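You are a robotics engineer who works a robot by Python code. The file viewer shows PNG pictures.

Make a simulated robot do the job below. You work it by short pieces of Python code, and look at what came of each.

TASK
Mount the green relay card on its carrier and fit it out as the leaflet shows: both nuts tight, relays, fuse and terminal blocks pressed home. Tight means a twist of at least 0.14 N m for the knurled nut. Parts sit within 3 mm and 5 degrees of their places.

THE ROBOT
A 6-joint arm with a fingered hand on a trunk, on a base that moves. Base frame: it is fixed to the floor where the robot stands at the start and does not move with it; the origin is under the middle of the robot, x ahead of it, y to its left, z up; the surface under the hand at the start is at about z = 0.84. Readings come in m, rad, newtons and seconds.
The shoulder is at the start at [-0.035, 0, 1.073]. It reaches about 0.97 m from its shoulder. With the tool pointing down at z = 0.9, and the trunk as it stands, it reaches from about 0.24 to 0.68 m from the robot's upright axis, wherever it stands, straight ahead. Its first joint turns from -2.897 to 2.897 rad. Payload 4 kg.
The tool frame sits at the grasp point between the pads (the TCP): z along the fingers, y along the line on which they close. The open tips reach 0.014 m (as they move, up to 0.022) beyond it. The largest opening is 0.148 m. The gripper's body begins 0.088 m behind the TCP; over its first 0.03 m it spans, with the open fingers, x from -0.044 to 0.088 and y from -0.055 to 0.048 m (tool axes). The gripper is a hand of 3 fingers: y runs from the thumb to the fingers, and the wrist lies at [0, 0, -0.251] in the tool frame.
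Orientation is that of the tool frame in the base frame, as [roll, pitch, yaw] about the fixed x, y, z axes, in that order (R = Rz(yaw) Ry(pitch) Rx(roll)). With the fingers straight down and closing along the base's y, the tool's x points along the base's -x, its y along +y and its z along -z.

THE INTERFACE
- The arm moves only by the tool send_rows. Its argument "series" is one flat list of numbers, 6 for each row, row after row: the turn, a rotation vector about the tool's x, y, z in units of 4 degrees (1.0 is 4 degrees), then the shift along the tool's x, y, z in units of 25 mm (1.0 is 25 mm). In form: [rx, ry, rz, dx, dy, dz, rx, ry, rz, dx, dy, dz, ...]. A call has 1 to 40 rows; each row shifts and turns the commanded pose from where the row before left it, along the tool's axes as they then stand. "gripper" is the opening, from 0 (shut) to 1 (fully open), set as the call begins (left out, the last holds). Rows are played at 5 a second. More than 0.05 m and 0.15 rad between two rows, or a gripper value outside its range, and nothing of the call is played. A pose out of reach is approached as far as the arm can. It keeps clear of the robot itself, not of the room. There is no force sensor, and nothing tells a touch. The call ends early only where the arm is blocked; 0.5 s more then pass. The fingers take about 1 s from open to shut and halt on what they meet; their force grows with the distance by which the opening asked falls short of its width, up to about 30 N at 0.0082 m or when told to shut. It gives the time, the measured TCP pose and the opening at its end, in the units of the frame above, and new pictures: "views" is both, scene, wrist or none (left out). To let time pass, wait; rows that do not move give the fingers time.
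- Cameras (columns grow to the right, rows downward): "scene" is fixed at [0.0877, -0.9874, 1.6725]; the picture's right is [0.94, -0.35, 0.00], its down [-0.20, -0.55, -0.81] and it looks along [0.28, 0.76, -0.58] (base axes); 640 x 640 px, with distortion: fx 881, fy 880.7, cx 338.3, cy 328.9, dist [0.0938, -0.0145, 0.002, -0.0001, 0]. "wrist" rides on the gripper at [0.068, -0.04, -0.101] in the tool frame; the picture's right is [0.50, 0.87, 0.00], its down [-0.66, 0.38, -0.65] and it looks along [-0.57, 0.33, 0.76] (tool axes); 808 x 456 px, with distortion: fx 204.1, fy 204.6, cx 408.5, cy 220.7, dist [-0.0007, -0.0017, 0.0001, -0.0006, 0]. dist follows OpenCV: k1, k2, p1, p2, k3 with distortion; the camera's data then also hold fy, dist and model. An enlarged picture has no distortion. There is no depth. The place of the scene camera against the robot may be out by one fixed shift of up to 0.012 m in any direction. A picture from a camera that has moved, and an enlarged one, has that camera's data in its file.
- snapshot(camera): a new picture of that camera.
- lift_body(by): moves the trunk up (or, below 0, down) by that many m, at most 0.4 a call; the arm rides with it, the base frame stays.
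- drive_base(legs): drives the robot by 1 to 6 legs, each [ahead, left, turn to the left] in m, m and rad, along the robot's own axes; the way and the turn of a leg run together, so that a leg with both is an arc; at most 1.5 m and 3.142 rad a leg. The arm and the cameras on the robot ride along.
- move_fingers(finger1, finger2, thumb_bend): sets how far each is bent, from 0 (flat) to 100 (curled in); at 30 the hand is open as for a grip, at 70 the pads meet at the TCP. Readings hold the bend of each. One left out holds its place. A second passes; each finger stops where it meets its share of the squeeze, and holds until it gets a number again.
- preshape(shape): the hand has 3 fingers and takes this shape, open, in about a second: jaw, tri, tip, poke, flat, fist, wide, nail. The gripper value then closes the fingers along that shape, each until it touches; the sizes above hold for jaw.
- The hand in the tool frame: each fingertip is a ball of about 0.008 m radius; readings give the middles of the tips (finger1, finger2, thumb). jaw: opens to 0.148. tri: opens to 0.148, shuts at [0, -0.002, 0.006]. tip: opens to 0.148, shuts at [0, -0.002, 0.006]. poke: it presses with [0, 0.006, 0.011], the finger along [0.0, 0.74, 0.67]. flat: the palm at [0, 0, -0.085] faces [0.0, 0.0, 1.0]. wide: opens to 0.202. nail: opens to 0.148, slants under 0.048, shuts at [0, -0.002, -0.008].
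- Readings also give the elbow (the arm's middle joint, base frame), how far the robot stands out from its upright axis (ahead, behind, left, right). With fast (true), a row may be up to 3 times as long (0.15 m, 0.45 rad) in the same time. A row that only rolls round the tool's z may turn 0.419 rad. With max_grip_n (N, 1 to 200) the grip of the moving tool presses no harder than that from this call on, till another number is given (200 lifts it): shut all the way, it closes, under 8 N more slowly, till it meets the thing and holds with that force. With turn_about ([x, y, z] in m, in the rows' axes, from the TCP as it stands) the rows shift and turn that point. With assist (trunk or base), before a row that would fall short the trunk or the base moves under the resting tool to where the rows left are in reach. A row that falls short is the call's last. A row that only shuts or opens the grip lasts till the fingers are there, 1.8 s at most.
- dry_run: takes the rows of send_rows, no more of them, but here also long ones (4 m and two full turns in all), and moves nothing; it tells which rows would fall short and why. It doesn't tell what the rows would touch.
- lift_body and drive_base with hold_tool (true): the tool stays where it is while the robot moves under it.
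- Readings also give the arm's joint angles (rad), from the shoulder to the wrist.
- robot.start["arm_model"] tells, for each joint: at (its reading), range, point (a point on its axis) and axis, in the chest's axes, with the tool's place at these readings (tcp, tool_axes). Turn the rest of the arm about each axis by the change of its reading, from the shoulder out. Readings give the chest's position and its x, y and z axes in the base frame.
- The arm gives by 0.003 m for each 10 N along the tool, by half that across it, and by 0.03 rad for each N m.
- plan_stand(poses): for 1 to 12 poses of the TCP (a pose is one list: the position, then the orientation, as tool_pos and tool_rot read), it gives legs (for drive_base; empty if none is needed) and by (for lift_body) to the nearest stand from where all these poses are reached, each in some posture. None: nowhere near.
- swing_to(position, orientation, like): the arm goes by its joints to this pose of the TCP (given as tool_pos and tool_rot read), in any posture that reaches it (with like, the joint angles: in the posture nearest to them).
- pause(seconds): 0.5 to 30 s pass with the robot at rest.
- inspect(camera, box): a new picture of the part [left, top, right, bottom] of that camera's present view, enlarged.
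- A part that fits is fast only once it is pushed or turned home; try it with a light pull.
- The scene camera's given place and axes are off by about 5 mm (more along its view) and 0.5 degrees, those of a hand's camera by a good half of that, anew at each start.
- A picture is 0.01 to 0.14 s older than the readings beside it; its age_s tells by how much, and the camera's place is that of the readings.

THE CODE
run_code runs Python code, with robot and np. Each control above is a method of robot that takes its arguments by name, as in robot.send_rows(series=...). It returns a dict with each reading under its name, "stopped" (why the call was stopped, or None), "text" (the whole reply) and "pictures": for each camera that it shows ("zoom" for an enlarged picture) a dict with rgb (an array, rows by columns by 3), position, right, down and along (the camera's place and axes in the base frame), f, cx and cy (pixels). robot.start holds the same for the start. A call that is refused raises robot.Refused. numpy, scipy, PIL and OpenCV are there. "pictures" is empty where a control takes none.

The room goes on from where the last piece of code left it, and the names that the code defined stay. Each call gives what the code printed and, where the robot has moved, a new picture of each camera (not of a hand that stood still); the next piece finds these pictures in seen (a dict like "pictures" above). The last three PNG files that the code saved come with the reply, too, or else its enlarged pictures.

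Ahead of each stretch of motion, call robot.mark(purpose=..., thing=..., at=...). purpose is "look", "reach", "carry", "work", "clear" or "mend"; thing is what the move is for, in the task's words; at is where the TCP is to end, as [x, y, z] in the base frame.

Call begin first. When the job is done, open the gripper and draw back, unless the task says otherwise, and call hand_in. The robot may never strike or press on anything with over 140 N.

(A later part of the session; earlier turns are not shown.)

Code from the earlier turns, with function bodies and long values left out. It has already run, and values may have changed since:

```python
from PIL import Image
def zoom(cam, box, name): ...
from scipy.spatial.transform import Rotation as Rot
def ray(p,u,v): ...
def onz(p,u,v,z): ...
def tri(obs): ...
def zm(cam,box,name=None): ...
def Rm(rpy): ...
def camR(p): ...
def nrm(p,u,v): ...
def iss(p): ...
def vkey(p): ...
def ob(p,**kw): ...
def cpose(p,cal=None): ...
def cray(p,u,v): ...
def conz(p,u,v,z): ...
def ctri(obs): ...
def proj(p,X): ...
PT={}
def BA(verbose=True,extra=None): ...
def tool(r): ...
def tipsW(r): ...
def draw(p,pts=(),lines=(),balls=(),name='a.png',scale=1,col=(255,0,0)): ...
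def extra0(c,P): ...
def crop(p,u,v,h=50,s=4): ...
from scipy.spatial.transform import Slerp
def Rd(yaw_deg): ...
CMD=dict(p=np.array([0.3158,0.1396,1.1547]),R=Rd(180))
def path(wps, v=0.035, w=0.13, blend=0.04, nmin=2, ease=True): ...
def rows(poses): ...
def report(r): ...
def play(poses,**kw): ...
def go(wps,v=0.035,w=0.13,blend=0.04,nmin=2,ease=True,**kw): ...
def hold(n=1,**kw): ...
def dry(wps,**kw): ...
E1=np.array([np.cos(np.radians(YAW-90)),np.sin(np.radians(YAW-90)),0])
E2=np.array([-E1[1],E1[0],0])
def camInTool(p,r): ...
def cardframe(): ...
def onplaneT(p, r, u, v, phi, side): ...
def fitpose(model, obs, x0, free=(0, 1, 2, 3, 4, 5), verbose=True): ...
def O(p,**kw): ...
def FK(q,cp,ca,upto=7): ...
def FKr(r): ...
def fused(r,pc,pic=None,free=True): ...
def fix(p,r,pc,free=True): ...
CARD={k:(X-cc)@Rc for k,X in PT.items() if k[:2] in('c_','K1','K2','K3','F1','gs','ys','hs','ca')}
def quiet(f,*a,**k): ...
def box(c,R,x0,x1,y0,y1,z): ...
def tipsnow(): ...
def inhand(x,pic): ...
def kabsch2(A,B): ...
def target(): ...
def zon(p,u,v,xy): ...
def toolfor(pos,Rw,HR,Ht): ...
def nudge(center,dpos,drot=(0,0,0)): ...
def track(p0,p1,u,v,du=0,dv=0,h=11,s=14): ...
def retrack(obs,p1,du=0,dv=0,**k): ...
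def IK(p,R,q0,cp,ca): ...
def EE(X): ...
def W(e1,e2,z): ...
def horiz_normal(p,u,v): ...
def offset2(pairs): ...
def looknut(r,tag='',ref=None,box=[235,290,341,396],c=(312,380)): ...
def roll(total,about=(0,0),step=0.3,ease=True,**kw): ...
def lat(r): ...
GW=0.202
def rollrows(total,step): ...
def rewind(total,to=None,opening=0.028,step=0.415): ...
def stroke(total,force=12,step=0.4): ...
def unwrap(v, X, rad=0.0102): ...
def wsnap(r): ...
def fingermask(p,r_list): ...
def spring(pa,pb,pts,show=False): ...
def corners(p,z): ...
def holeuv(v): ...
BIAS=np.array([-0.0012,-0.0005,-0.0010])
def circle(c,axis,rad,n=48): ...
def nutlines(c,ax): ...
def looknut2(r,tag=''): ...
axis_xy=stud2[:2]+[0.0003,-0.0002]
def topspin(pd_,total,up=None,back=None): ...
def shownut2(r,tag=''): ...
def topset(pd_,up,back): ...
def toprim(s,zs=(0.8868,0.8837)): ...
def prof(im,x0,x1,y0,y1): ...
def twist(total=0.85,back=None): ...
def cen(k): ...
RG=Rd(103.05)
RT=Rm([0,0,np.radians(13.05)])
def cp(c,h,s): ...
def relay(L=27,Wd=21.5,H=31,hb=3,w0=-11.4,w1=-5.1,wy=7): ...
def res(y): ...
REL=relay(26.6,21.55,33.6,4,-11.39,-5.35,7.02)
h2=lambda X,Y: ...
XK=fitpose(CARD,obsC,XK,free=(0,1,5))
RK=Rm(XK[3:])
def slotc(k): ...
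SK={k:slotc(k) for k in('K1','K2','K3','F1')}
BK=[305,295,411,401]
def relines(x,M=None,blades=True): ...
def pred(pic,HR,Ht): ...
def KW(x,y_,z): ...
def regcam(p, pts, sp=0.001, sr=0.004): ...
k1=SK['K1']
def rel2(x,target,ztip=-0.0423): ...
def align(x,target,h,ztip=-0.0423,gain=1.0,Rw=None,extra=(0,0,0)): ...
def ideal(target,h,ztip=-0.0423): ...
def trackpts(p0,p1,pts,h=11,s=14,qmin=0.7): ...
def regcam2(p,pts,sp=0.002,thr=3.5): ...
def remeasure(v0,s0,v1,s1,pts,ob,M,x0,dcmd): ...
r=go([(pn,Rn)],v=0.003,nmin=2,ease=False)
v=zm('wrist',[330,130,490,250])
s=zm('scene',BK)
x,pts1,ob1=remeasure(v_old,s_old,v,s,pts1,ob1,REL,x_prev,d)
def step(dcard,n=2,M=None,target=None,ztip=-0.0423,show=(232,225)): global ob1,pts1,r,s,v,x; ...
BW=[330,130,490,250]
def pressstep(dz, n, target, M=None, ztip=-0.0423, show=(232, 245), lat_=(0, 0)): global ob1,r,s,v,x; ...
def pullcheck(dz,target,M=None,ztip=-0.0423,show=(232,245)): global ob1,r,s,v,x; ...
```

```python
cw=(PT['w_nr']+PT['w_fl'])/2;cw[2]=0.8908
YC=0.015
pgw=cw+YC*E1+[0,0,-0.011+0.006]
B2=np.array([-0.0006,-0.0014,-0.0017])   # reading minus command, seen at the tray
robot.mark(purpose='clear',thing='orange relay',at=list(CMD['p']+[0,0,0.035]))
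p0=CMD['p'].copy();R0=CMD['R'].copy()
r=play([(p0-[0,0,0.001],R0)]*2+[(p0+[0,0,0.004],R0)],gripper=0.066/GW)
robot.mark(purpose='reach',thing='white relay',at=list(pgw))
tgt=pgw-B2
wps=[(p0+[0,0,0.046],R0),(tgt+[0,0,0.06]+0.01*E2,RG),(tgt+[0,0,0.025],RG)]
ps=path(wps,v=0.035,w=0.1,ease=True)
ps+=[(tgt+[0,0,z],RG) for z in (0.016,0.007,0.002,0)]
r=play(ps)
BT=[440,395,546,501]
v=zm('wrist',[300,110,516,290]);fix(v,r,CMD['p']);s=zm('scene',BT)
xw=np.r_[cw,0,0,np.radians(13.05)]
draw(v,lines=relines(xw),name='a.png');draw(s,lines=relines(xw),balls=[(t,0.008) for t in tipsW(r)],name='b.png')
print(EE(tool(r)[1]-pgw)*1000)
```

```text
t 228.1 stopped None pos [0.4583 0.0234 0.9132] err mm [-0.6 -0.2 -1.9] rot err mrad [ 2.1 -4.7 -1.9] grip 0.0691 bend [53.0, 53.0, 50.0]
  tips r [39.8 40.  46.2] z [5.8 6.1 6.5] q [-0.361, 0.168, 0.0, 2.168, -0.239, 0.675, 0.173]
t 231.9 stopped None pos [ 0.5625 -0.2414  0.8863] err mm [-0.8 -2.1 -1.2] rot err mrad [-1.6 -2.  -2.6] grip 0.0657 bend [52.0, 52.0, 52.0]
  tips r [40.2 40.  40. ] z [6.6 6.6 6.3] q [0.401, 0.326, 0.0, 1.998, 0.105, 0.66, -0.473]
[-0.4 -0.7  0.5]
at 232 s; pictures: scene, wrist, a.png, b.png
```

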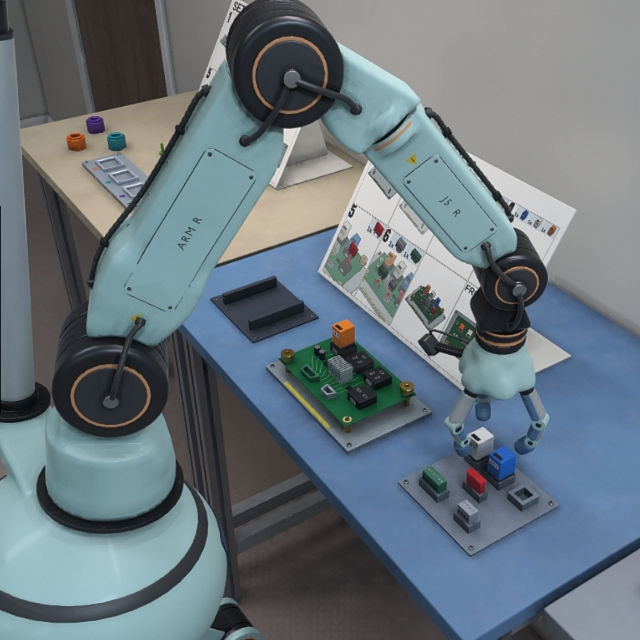

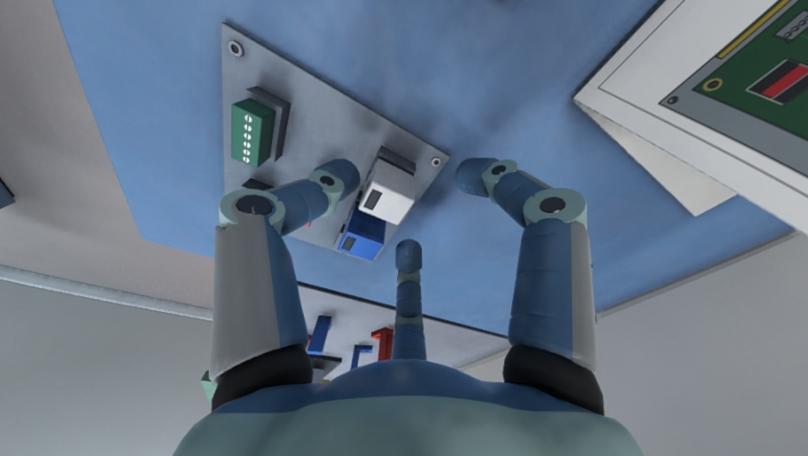

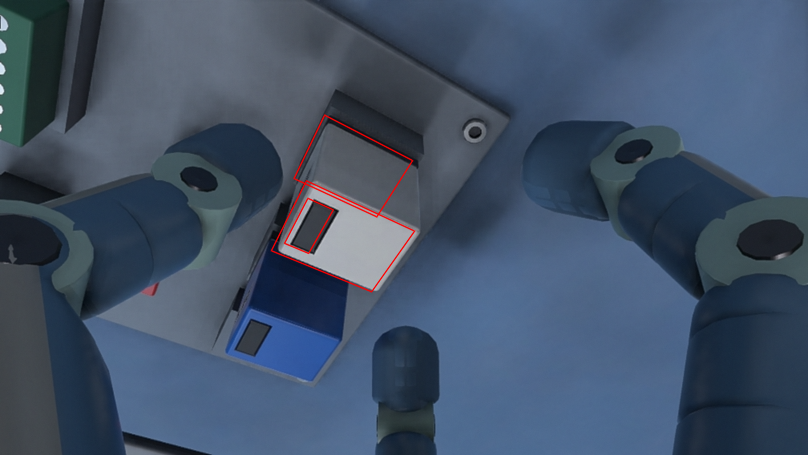

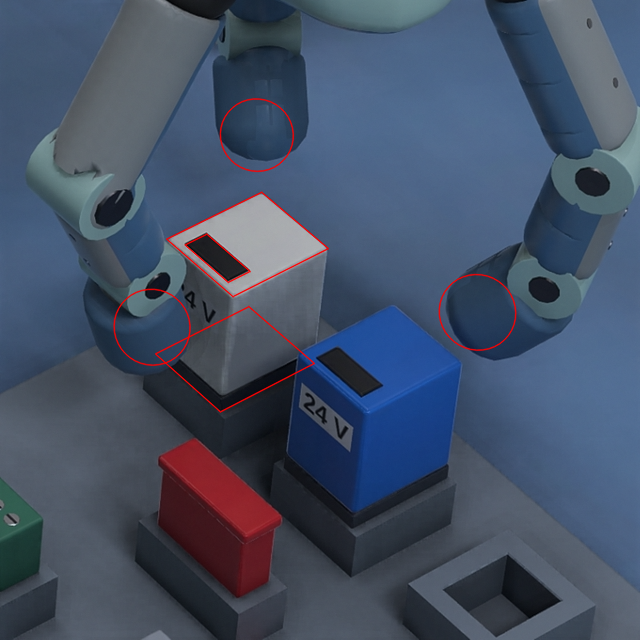

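```python
r=hold(1,gripper=0.0);print(np.array(r['fingertips'])*1000,lat(r))
v=zm('wrist',BW);fix(v,r,CMD['p'],free=False);s=zm('scene',BT)
draw(v,lines=relines(xw),name='a.png');draw(s,lines=relines(xw),name='b.png')
```

```text
t 234.2 stopped None pos [ 0.5624 -0.2414  0.8863] err mm [-0.9 -2.1 -1.2] rot err mrad [-1.6 -2.  -2.6] grip 0.0297 bend [67.0, 67.0, 56.0]
  tips r [12.5 13.9 34.2] z [6.8 5.8 6.2] q [0.401, 0.325, 0.0, 2.0, 0.105, 0.66, -0.473]
[[ 10.9   6.2   6.8]
 [-12.1   6.9   5.8]
 [ -0.5 -34.2   6.2]] [-0.1  0.1 -0.5]
at 234 s; pictures: scene, wrist, a.png, b.png
```

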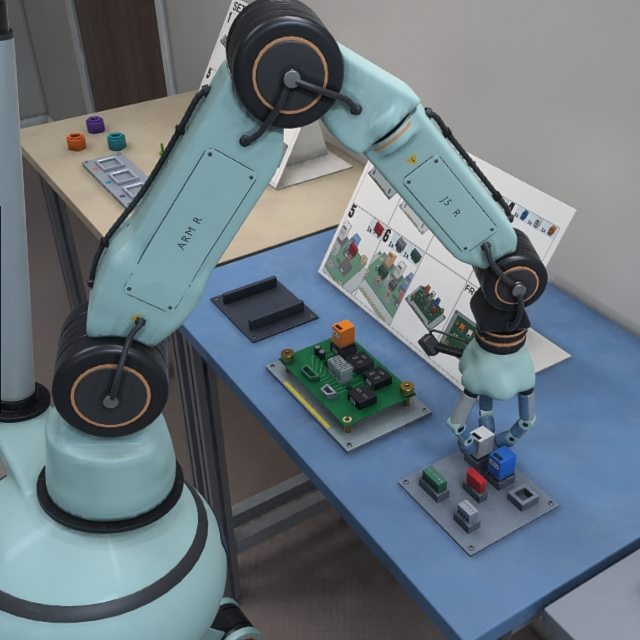

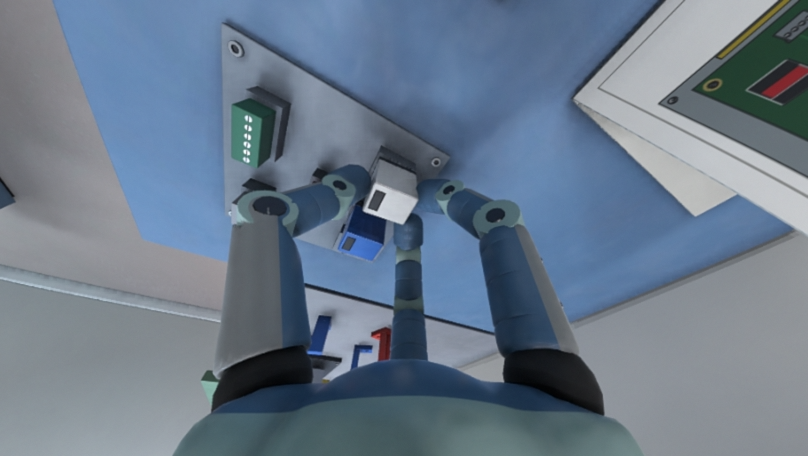

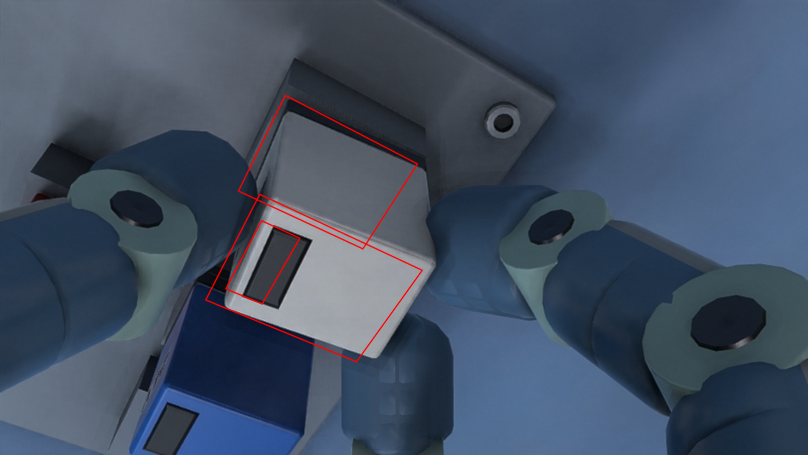

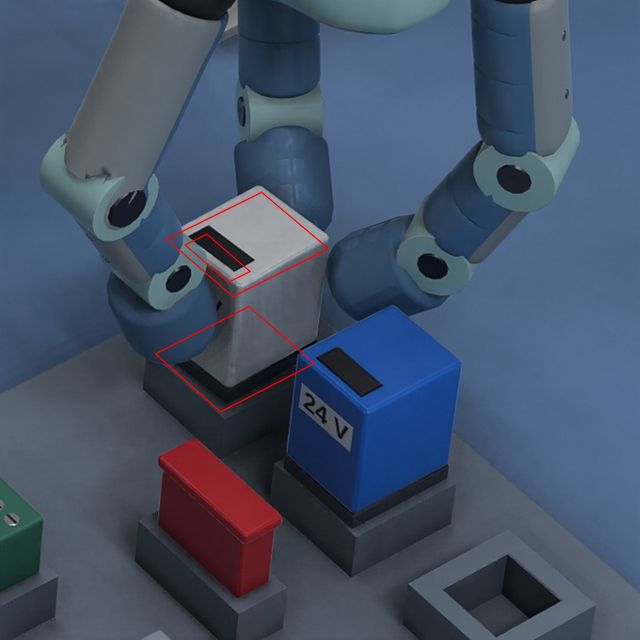

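```python
r=hold(3);print(np.array(r['fingertips'])*1000,lat(r))
v=zm('wrist',BW);fix(v,r,CMD['p'],free=False);s=zm('scene',BT)
draw(v,lines=relines(xw),name='a.png');draw(s,lines=relines(xw),name='b.png')
```

```text
t 234.9 stopped None pos [ 0.5617 -0.2404  0.8856] err mm [-1.6 -1.1 -1.9] rot err mrad [-2.1  0.1 -2.6] grip 0.0294 bend [71.0, 71.0, 57.0]
  tips r [ 7.6  8.4 31.7] z [3.1 2.7 4.7] q [0.401, 0.326, 0.0, 2.0, 0.103, 0.661, -0.473]
[[  4.6   6.1   3.1]
 [ -6.    5.9   2.7]
 [  0.1 -31.7   4.7]] [ 3.  -2.1  0.1]
at 235 s; pictures: scene, wrist, a.png, b.png
```

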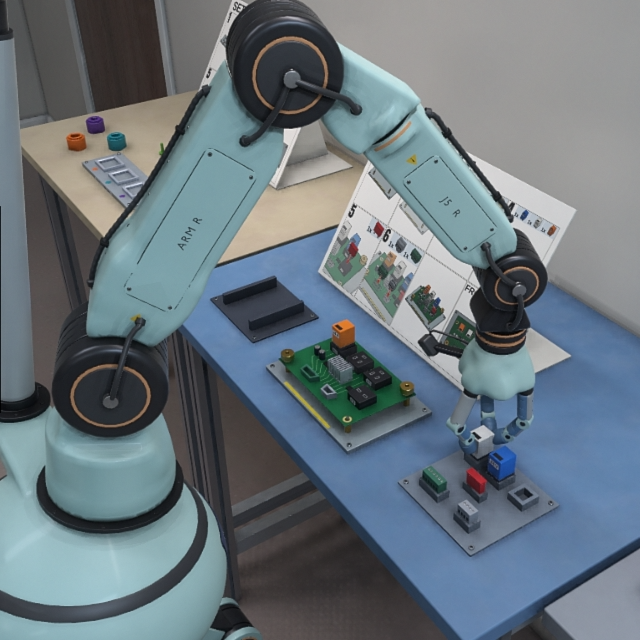

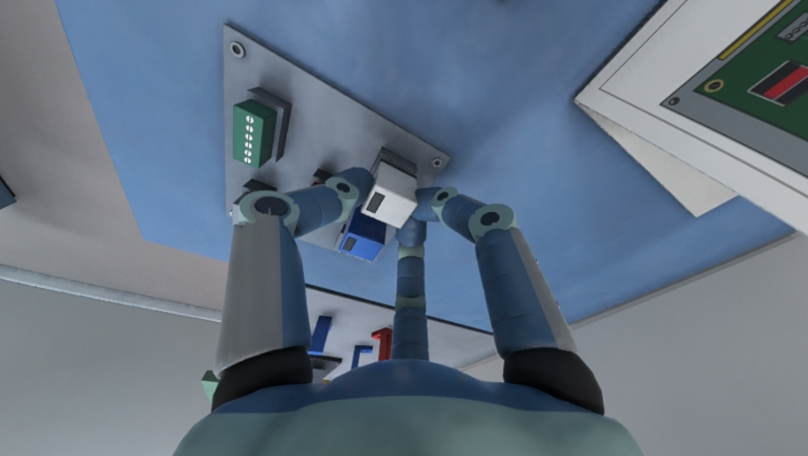

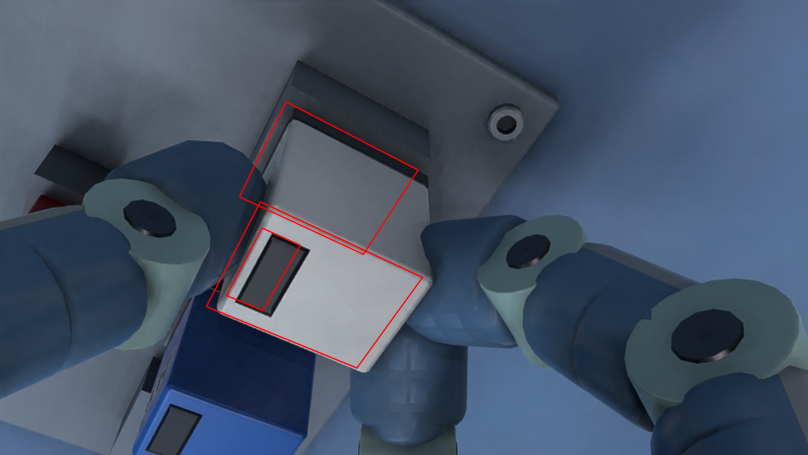

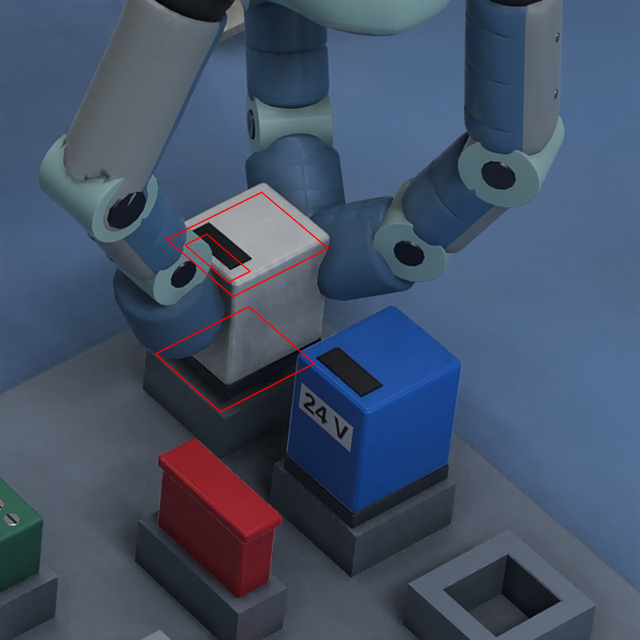

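```python
k2=SK['K2']
HRw=RG.T@RT;Htw=np.array([0.0,-0.0132,-0.0055])
pt,Rt=toolfor(k2+[0,0,0.0423+0.008],RK,HRw,Htw)
robot.mark(purpose='carry',thing='white relay',at=list(pt-[0,0,0.017]))
pt=pt-np.array([-0.0008,0.0005,-0.0015])
p0=CMD['p'].copy()
ps=[(p0+[0,0,z],RG) for z in (0.003,0.009,0.018)]
CMDs=(CMD['p'].copy(),CMD['R'].copy());CMD['p']=ps[-1][0]
ps+=path([(p0+[0,0,0.056],RG),(pt+[0,0,0.012]-0.012*E2,Rt),(pt,Rt)],v=0.028,w=0.1,blend=0.025)
CMD['p']=CMDs[0]
r=play(ps);print(np.array(r['fingertips'])*1000)
v=zm('wrist',BW);fix(v,r,CMD['p'],free=True);s=zm('scene',BK)
xp=pred(v,HRw,Htw)
Image.fromarray(v['rgb']).resize((1616,912),Image.BICUBIC).save('b.png');Image.fromarray(crop(s,335,275,125,4)).save('a.png')
```

```text
t 238.3 stopped None pos [ 0.4794 -0.0297  0.9287] err mm [ 0.8 -1.6 -2.7] rot err mrad [-3.6 -2.4  0.3] grip 0.0289 bend [71.0, 71.0, 57.0]
  tips r [ 7.6  8.4 31.7] z [3.1 2.7 4.7] q [-0.155, 0.11, 0.0, 2.176, -0.047, 0.688, 0.195]
[[  4.6   6.1   3.1]
 [ -6.    5.9   2.7]
 [  0.1 -31.7   4.7]]
at 238 s; pictures: scene, wrist, b.png, a.png
```

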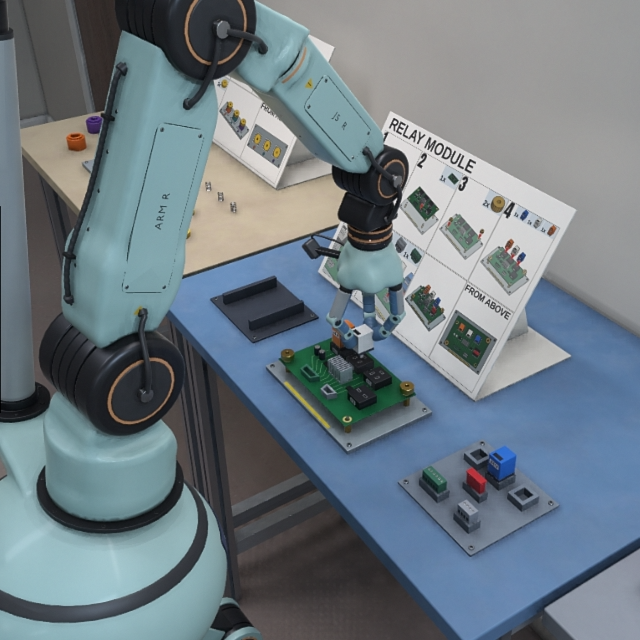

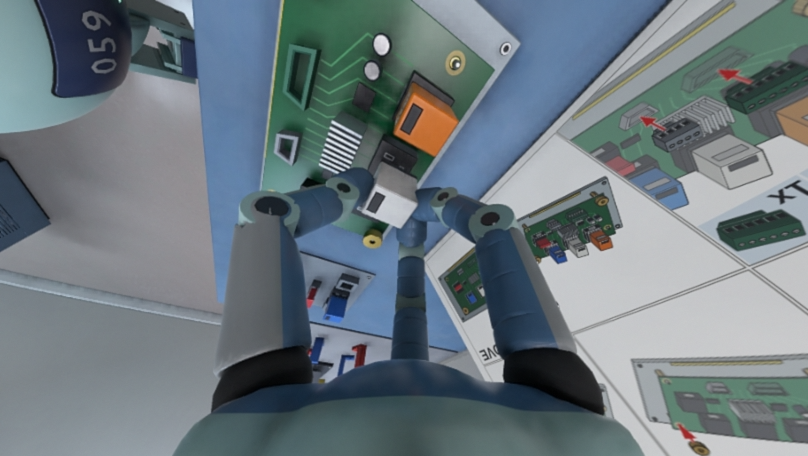

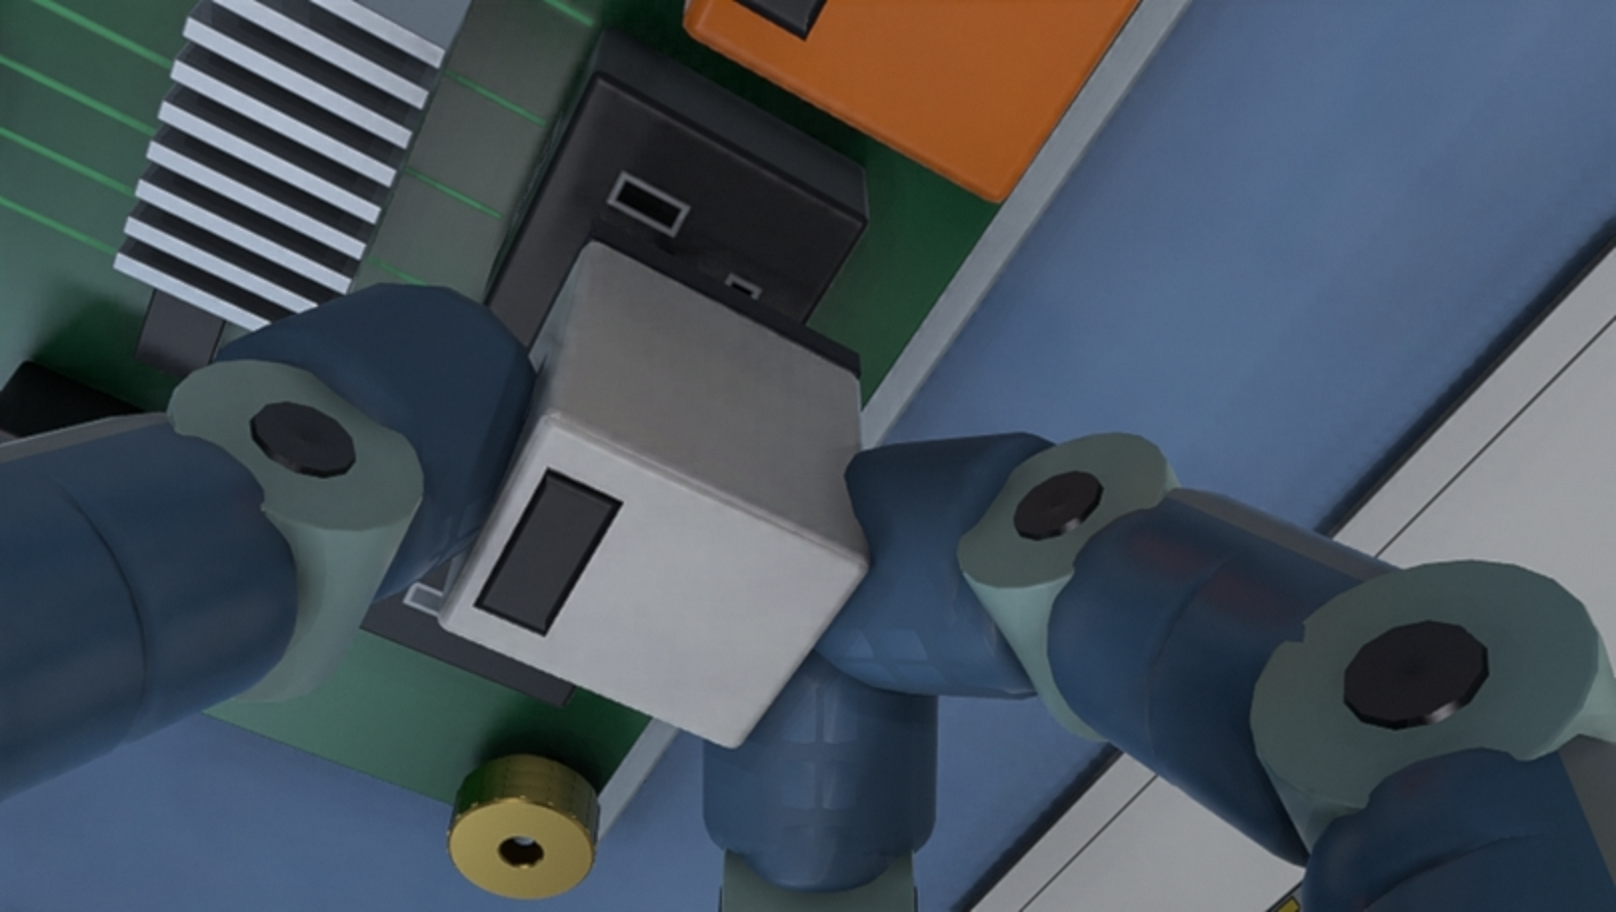

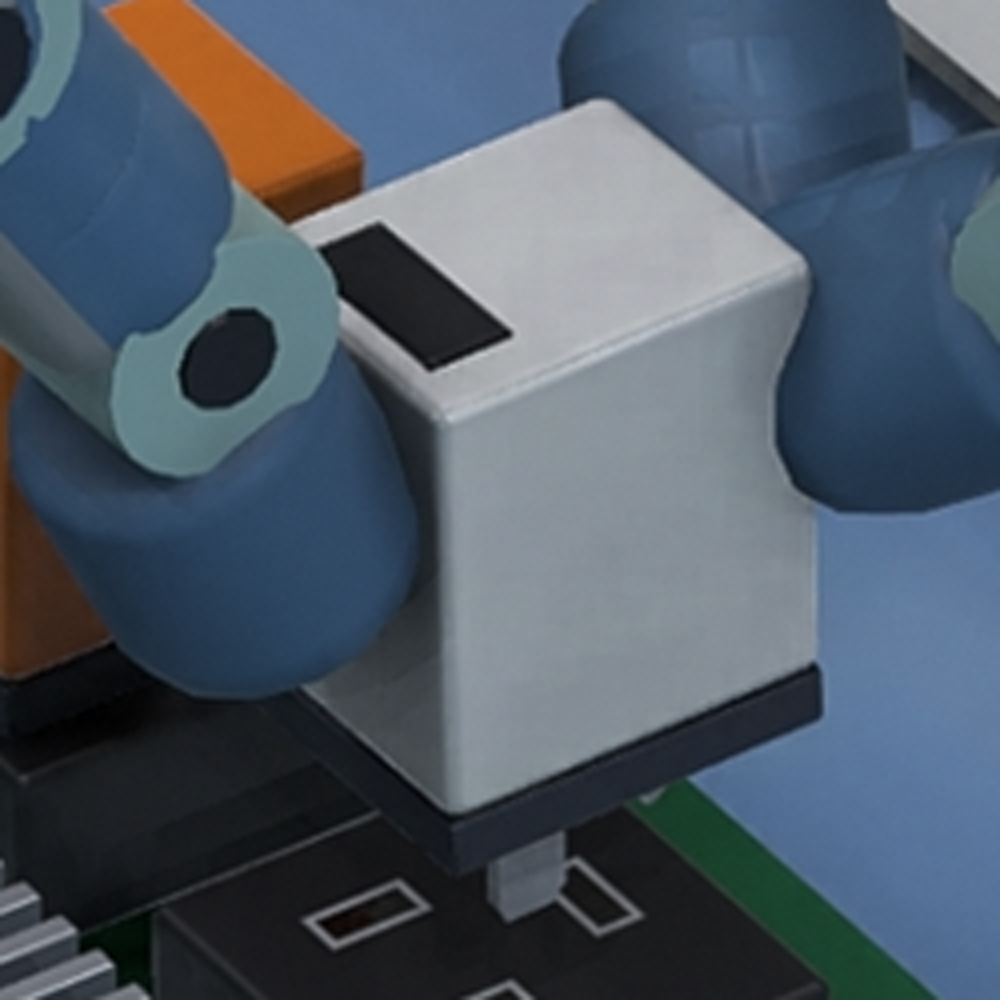

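```python
k3=SK['K3']
pts=[(k2+RK@[-0.005,0.00615,0],*h2(648.7,204.5)),(k2+RK@[-0.0146,0.0146,-0.0008],*h2(597,72)),(k2+RK@[0.0146,0.0146,-0.0008],*h2(868,222)),(k3+RK@[0.0146,-0.0146,-0.0008],*h2(567,708)),
 (np.r_[axis_xy,0.8837],*h2(521,851)),(XK[:3]+RK@CARD['hs_nr'],*h2(113,265)),(XK[:3]+RK@CARD['hs_fl'],*h2(446,50))]
pts1=regcam2(v,pts,sp=0.0015)
fs=cp((335,275),125,4)
ob1=O(s,wfl=fs(383,222),wfr=fs(515,334),wnr=fs(434,371),fl=fs(600,95),fr=fs(812,265),nr=fs(443,420),bnr=fs(455,875),bfr=fs(822,712),mnr=fs(454,820),mfr=fs(820,660))\
 +O(v,wnl=h2(548,468),wfl=h2(624,503),wfr=h2(546,636),wnr=h2(473,606),nl=h2(549,412),fl=h2(870,565),fr=h2(735,750),nr=h2(437,626),mnl=h2(592,236),mfl=h2(860,378),bfl=h2(859,355))
x=fitpose(REL,ob1,xp);tip,Rx=rel2(x,k2)
print(proj(s,x[:3]+Rx@REL['tb']),fs(531,912))
```

```text
cam shift mm [-1.33 -0.29 -2.44] mrad [-1.7 -0.3  3.1] res [ 0.2 -0.6 -0.4  0.8 -0.2  0.3 -1.7 -0.5  0.9  0.9  2.4  0.8 -0.6 -3. ]
pos [ 0.4668 -0.0304  0.9354] deg [-1.13 -1.19 13.01] rms 0.87 max 2.0
tip off (card axes) mm [ 2.79 -1.11  8.04] top off [ 1.91 -0.28 50.32] rot deg [-1.13 -1.19  0.28]
[[342.0726 375.7444]] (342.375, 377.625)
at 238 s; pictures: none, as the robot has not moved
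```

```python
def alignmove(target,h,M=None,ztip=-0.0423,gain=1.0,n=4,show=(335,300),extra=(0,0,0),Rw=None):
    global x,v,s,pts1,ob1,r
    pn,Rn=align(x,target,h,ztip=ztip,gain=gain,extra=extra,Rw=Rw)
    v0,s0=v,s;p0,R0=CMD['p'].copy(),CMD['R'].copy();d=pn-p0
    sl=Slerp([0,1],Rot.from_matrix([R0,Rn]));us=list(np.linspace(0,1,n)[1:])+[1]
    r=play([(p0+d*[min(1,u*1.4),min(1,u*1.4),u],sl(min(1,u*1.4)).as_matrix()) for u in us])
    v=zm('wrist',BW);fix(v,r,CMD['p'],free=True);s=zm('scene',BK)
    x,pts1,ob1=remeasure(v0,s0,v,s,pts1,ob1,M or REL,x,d)
    rel2(x,target,ztip)
    Image.fromarray(crop(s,*show,125,4)).save('a.png')
alignmove(k2,0.0015)
```

```text
t 239.4 stopped None pos [ 0.4773 -0.0281  0.9222] err mm [ 0.7  0.2 -2.4] rot err mrad [ 2.6 -0.6 -0.7] grip 0.0289 bend [71.0, 71.0, 57.0]
  tips r [ 7.6  8.4 31.7] z [3.1 2.7 4.7] q [-0.138, 0.126, 0.0, 2.176, 0.002, 0.688, 0.148]
cam shift mm [-1.78 -0.57 -2.09] mrad [-2.6 -0.1 -0.4] res [-0.2  0.6  0.2 -0.4 -2.1  0.5  2.9  1.1 -0.4 -3.3]
5 21 21
pos [ 0.4641 -0.0305  0.9294] deg [ 0.3   0.05 12.48] rms 0.94 max 2.2
tip off (card axes) mm [-0.77  0.47  2.03] top off [-0.74  0.25 44.33] rot deg [ 0.3   0.05 -0.24]
at 239 s; pictures: scene, wrist, a.png
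```

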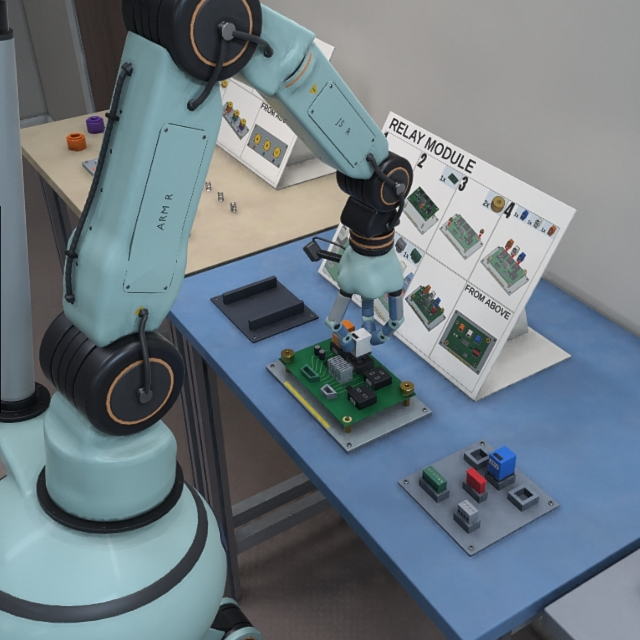

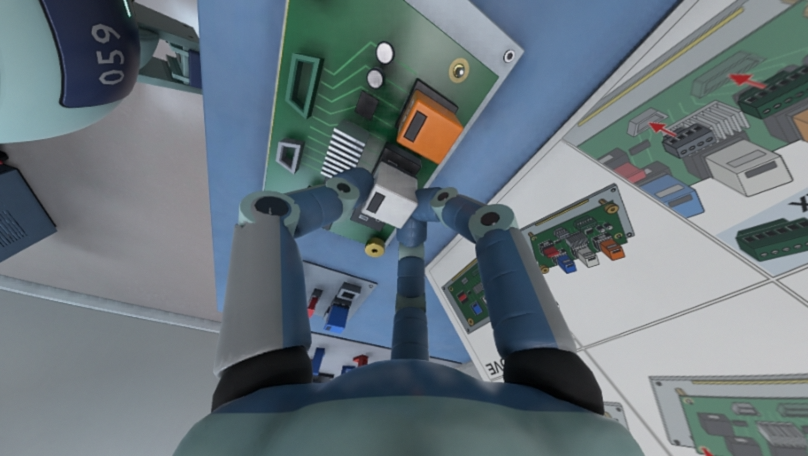

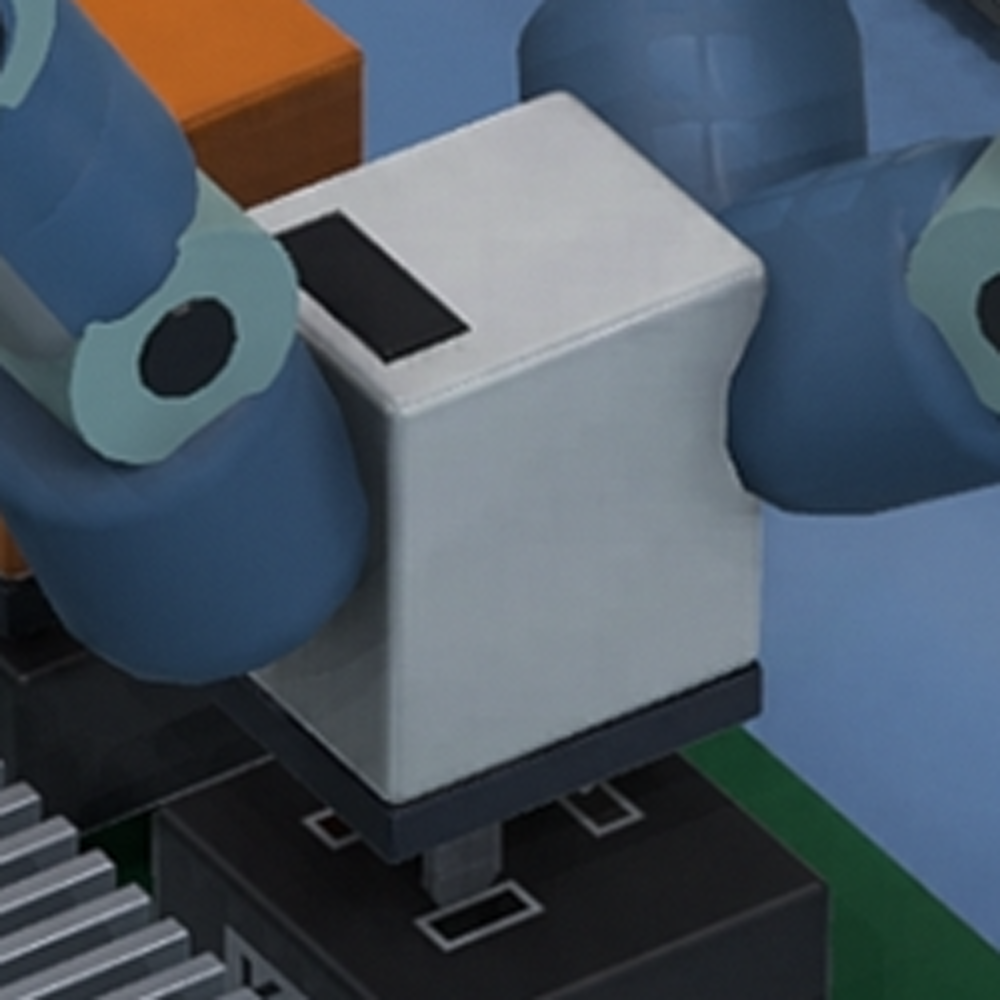

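```python
robot.mark(purpose='work',thing='white relay',at=list(CMD['p']+BIAS-[0,0,0.0115]))
def enter(lat_,zs,target,M=None,ztip=-0.0423,show=(335,310)):
    global x,v,s,pts1,ob1,r
    dl=RK@np.array([lat_[0],lat_[1],0])/1000;v0,s0=v,s;p0=CMD['p'].copy()
    r=play([(p0+dl+[0,0,z/1000],CMD['R']) for z in zs])
    v=zm('wrist',BW);fix(v,r,CMD['p'],free=False);s=zm('scene',BK)
    try:
        x,pts1,ob1=remeasure(v0,s0,v,s,pts1,ob1,M or REL,x,dl+[0,0,zs[-1]/1000*0.8]);rel2(x,target,ztip)
    except Exception as e: print('fit failed',e)
    Image.fromarray(crop(s,*show,125,4)).save('a.png')
enter((0.7,-0.4),(-0.7,-1.8,-3.2,-4.8,-4.8),k2)
```

```text
t 240.5 stopped None pos [ 0.4782 -0.0289  0.9182] err mm [ 0.9 -0.4 -1.6] rot err mrad [ 0.4 -0.1 -1.7] grip 0.0289 bend [71.0, 71.0, 57.0]
  tips r [ 7.6  8.4 31.7] z [3.1 2.7 4.7] q [-0.138, 0.134, 0.0, 2.176, 0.002, 0.677, 0.148]
cam shift mm [-1.83  0.64 -0.98] mrad [-2.3 -0.3  0.1] res [-0.3  0.5  0.4 -0.4 -2.1  0.5  2.9  1.3 -0.4 -3.4]
5 20 21
pos [ 0.4651 -0.0302  0.9259] deg [-0.53  0.18 12.45] rms 1.11 max 3.9
tip off (card axes) mm [ 0.14 -0.12 -1.53] top off [ 0.28  0.27 40.76] rot deg [-0.53  0.18 -0.27]
at 241 s; pictures: scene, wrist, a.png
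```

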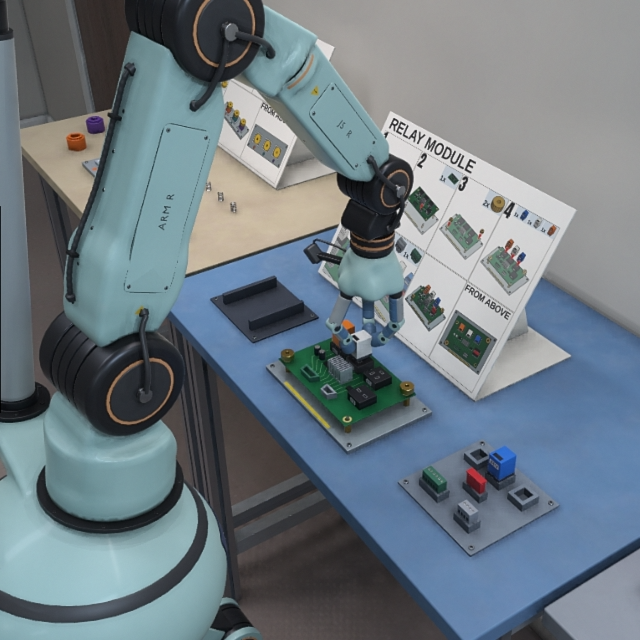

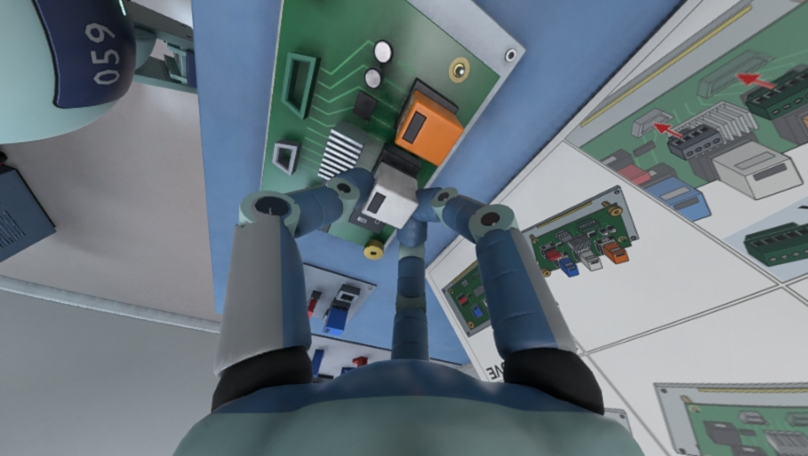

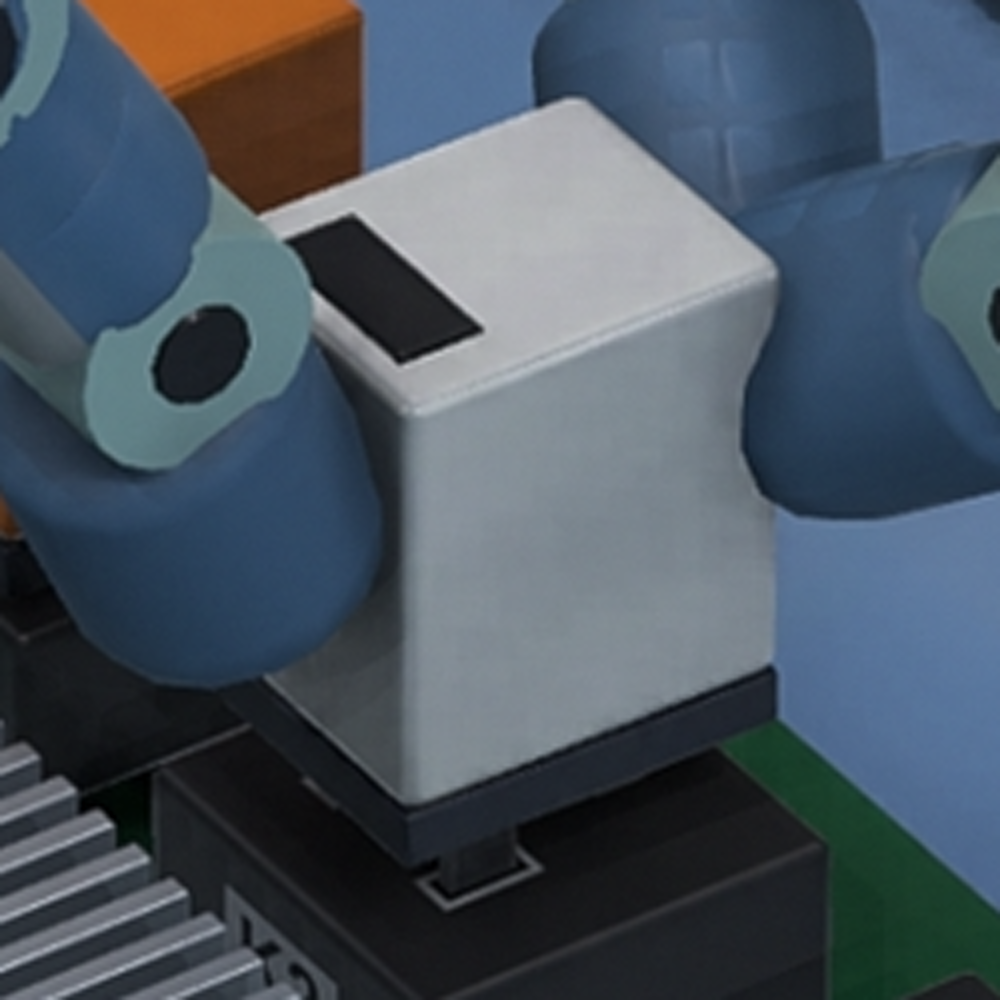

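```python
def pressfull(dz,n,target,M=None,ztip=-0.0423,show=(335,320),guess=-7.5):
    global x,s,v,ob1,r
    d=np.array([0,0,dz/1000]);s0=s;M=M or REL
    r=play([(CMD['p']+d*min(1,(i+1)/max(1,n-1)),CMD['R']) for i in range(n)])
    s=zm('scene',BK);v=zm('wrist',BW);fix(v,r,CMD['p'],free=False)
    o1=[];R=Rm(x[3:])
    for p,k,u,v_ in ob1:
        if p is not s0: continue
        X=x[:3]+R@M[k];dd=proj(s,X+[0,0,guess/1000])[0]-proj(s0,X)[0]
        a,b,q=track(p,s,u,v_,dd[0],dd[1],h=7,s=16)
        if q>0.85: o1.append((s,k,a,b))
    if len(o1)>=3:
        x=fitpose(M,o1,x,free=(2,));ob1=o1;print(len(o1));rel2(x,target,ztip)
    print(np.array(r['fingertips'])*1000,r['chest position'])
    Image.fromarray(crop(s,*show,125,4)).save('a.png')
pressfull(-14.5,9,k2)
```

```text
t 242.4 stopped None pos [ 0.4775 -0.0297  0.9103] err mm [ 0.2 -1.2  5. ] rot err mrad [ 3.2  1.5 -0.6] grip 0.0295 bend [71.0, 71.0, 57.0]
  tips r [ 7.6  7.7 31.7] z [3.1 1.7 4.7] q [-0.136, 0.155, 0.0, 2.18, 0.003, 0.656, 0.145]
pos [ 0.4651 -0.0302  0.9183] deg [-0.53  0.18 12.45] rms 0.77 max 1.6
7
tip off (card axes) mm [ 0.14 -0.12 -9.06] top off [ 0.28  0.27 33.24] rot deg [-0.53  0.18 -0.27]
[[  4.6   6.1   3.1]
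 [ -5.2   5.7   1.7]
 [  0.1 -31.7   4.7]] [0.0886, -0.178, 1.0784]
at 242 s; pictures: scene, wrist, a.png
```

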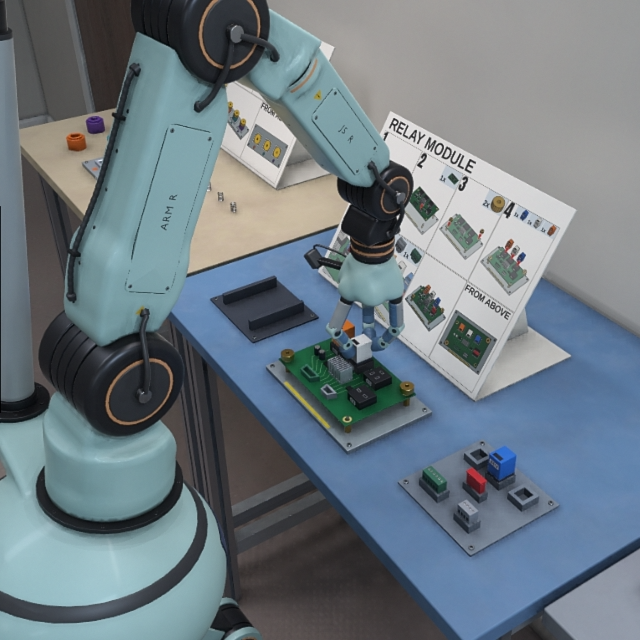

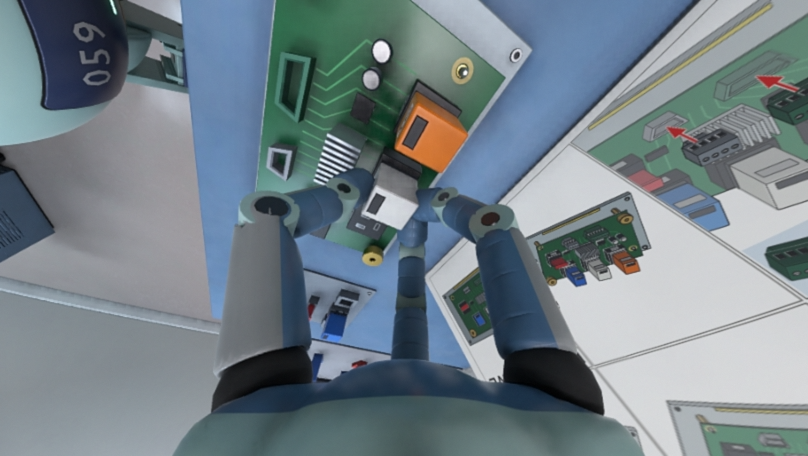

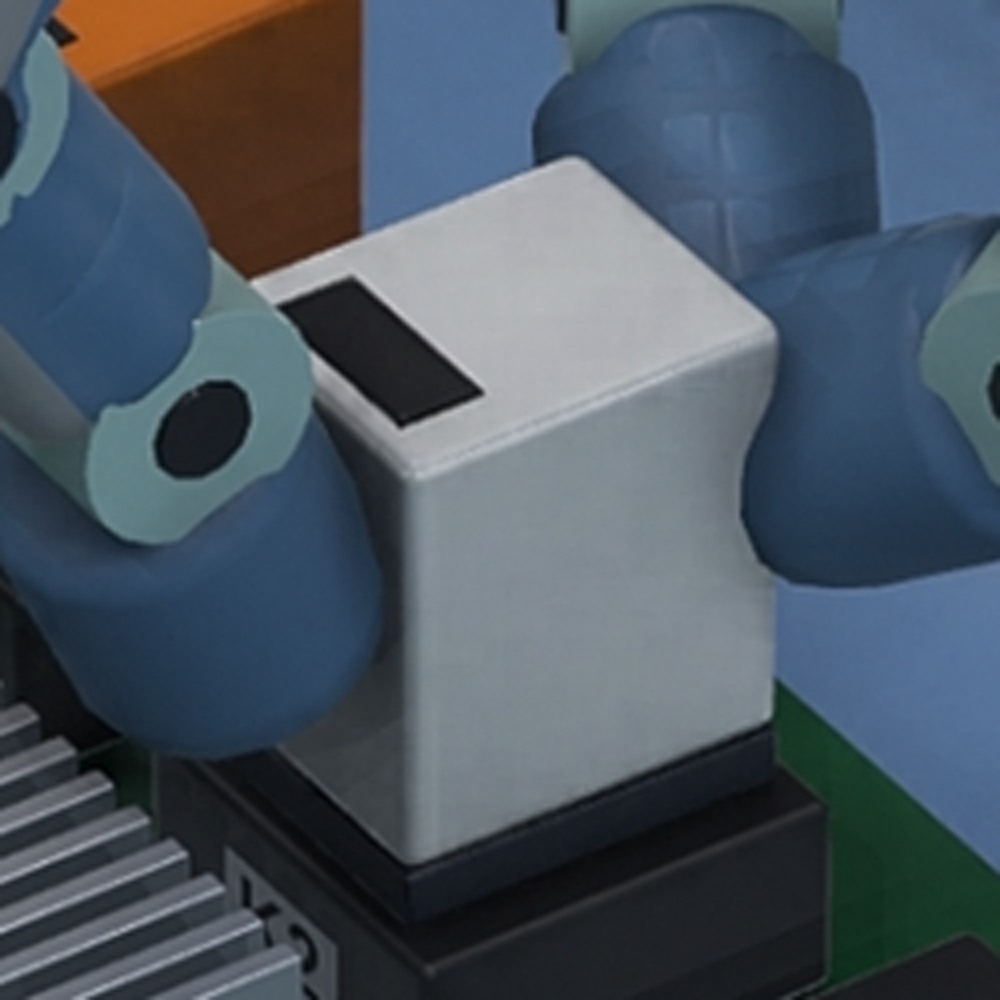

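```python
pressfull(-2.0,2,k2,guess=0)
pullcheck(10.6,k2,show=(335,320))
```

```text
t 242.9 stopped None pos [ 0.4774 -0.0297  0.9098] err mm [ 0.1 -1.2  6.5] rot err mrad [ 2.6 -0.7 -2.7] grip 0.03 bend [71.0, 71.0, 57.0]
  tips r [ 7.6  7.7 30.1] z [3.1 1.7 4.9] q [-0.136, 0.157, 0.0, 2.18, 0.003, 0.654, 0.145]
pos [ 0.4651 -0.0302  0.9183] deg [-0.53  0.18 12.45] rms 0.73 max 1.8
7
tip off (card axes) mm [ 0.14 -0.12 -9.13] top off [ 0.28  0.27 33.16] rot deg [-0.53  0.18 -0.27]
[[  4.6   6.1   3.1]
 [ -5.2   5.7   1.7]
 [  0.3 -30.1   4.9]] [0.0872, -0.1778, 1.0773]
t 243.7 stopped None pos [ 0.4764 -0.0297  0.91  ] err mm [-0.9 -1.2 -3.9] rot err mrad [ 0.2  0.9 -1.6] grip 0.0289 bend [71.0, 71.0, 57.0]
  tips r [ 7.6  8.2 30.1] z [3.1 3.6 4.9] q [-0.136, 0.15, 0.0, 2.183, 0.002, 0.656, 0.147]
[('wfl', np.float64(-0.5), np.float64(0.3)), ('wfr', np.float64(-0.5), np.float64(0.2)), ('wnr', np.float64(-0.4), np.float64(0.1)), ('fl', np.float64(-0.4), np.float64(0.0)), ('fr', np.float64(-0.4), np.float64(0.2)), ('nr', np.float64(-0.4), np.float64(0.2)), ('mnr', np.float64(-0.1), np.float64(-0.0))]
at 244 s; pictures: scene, wrist, a.png
```

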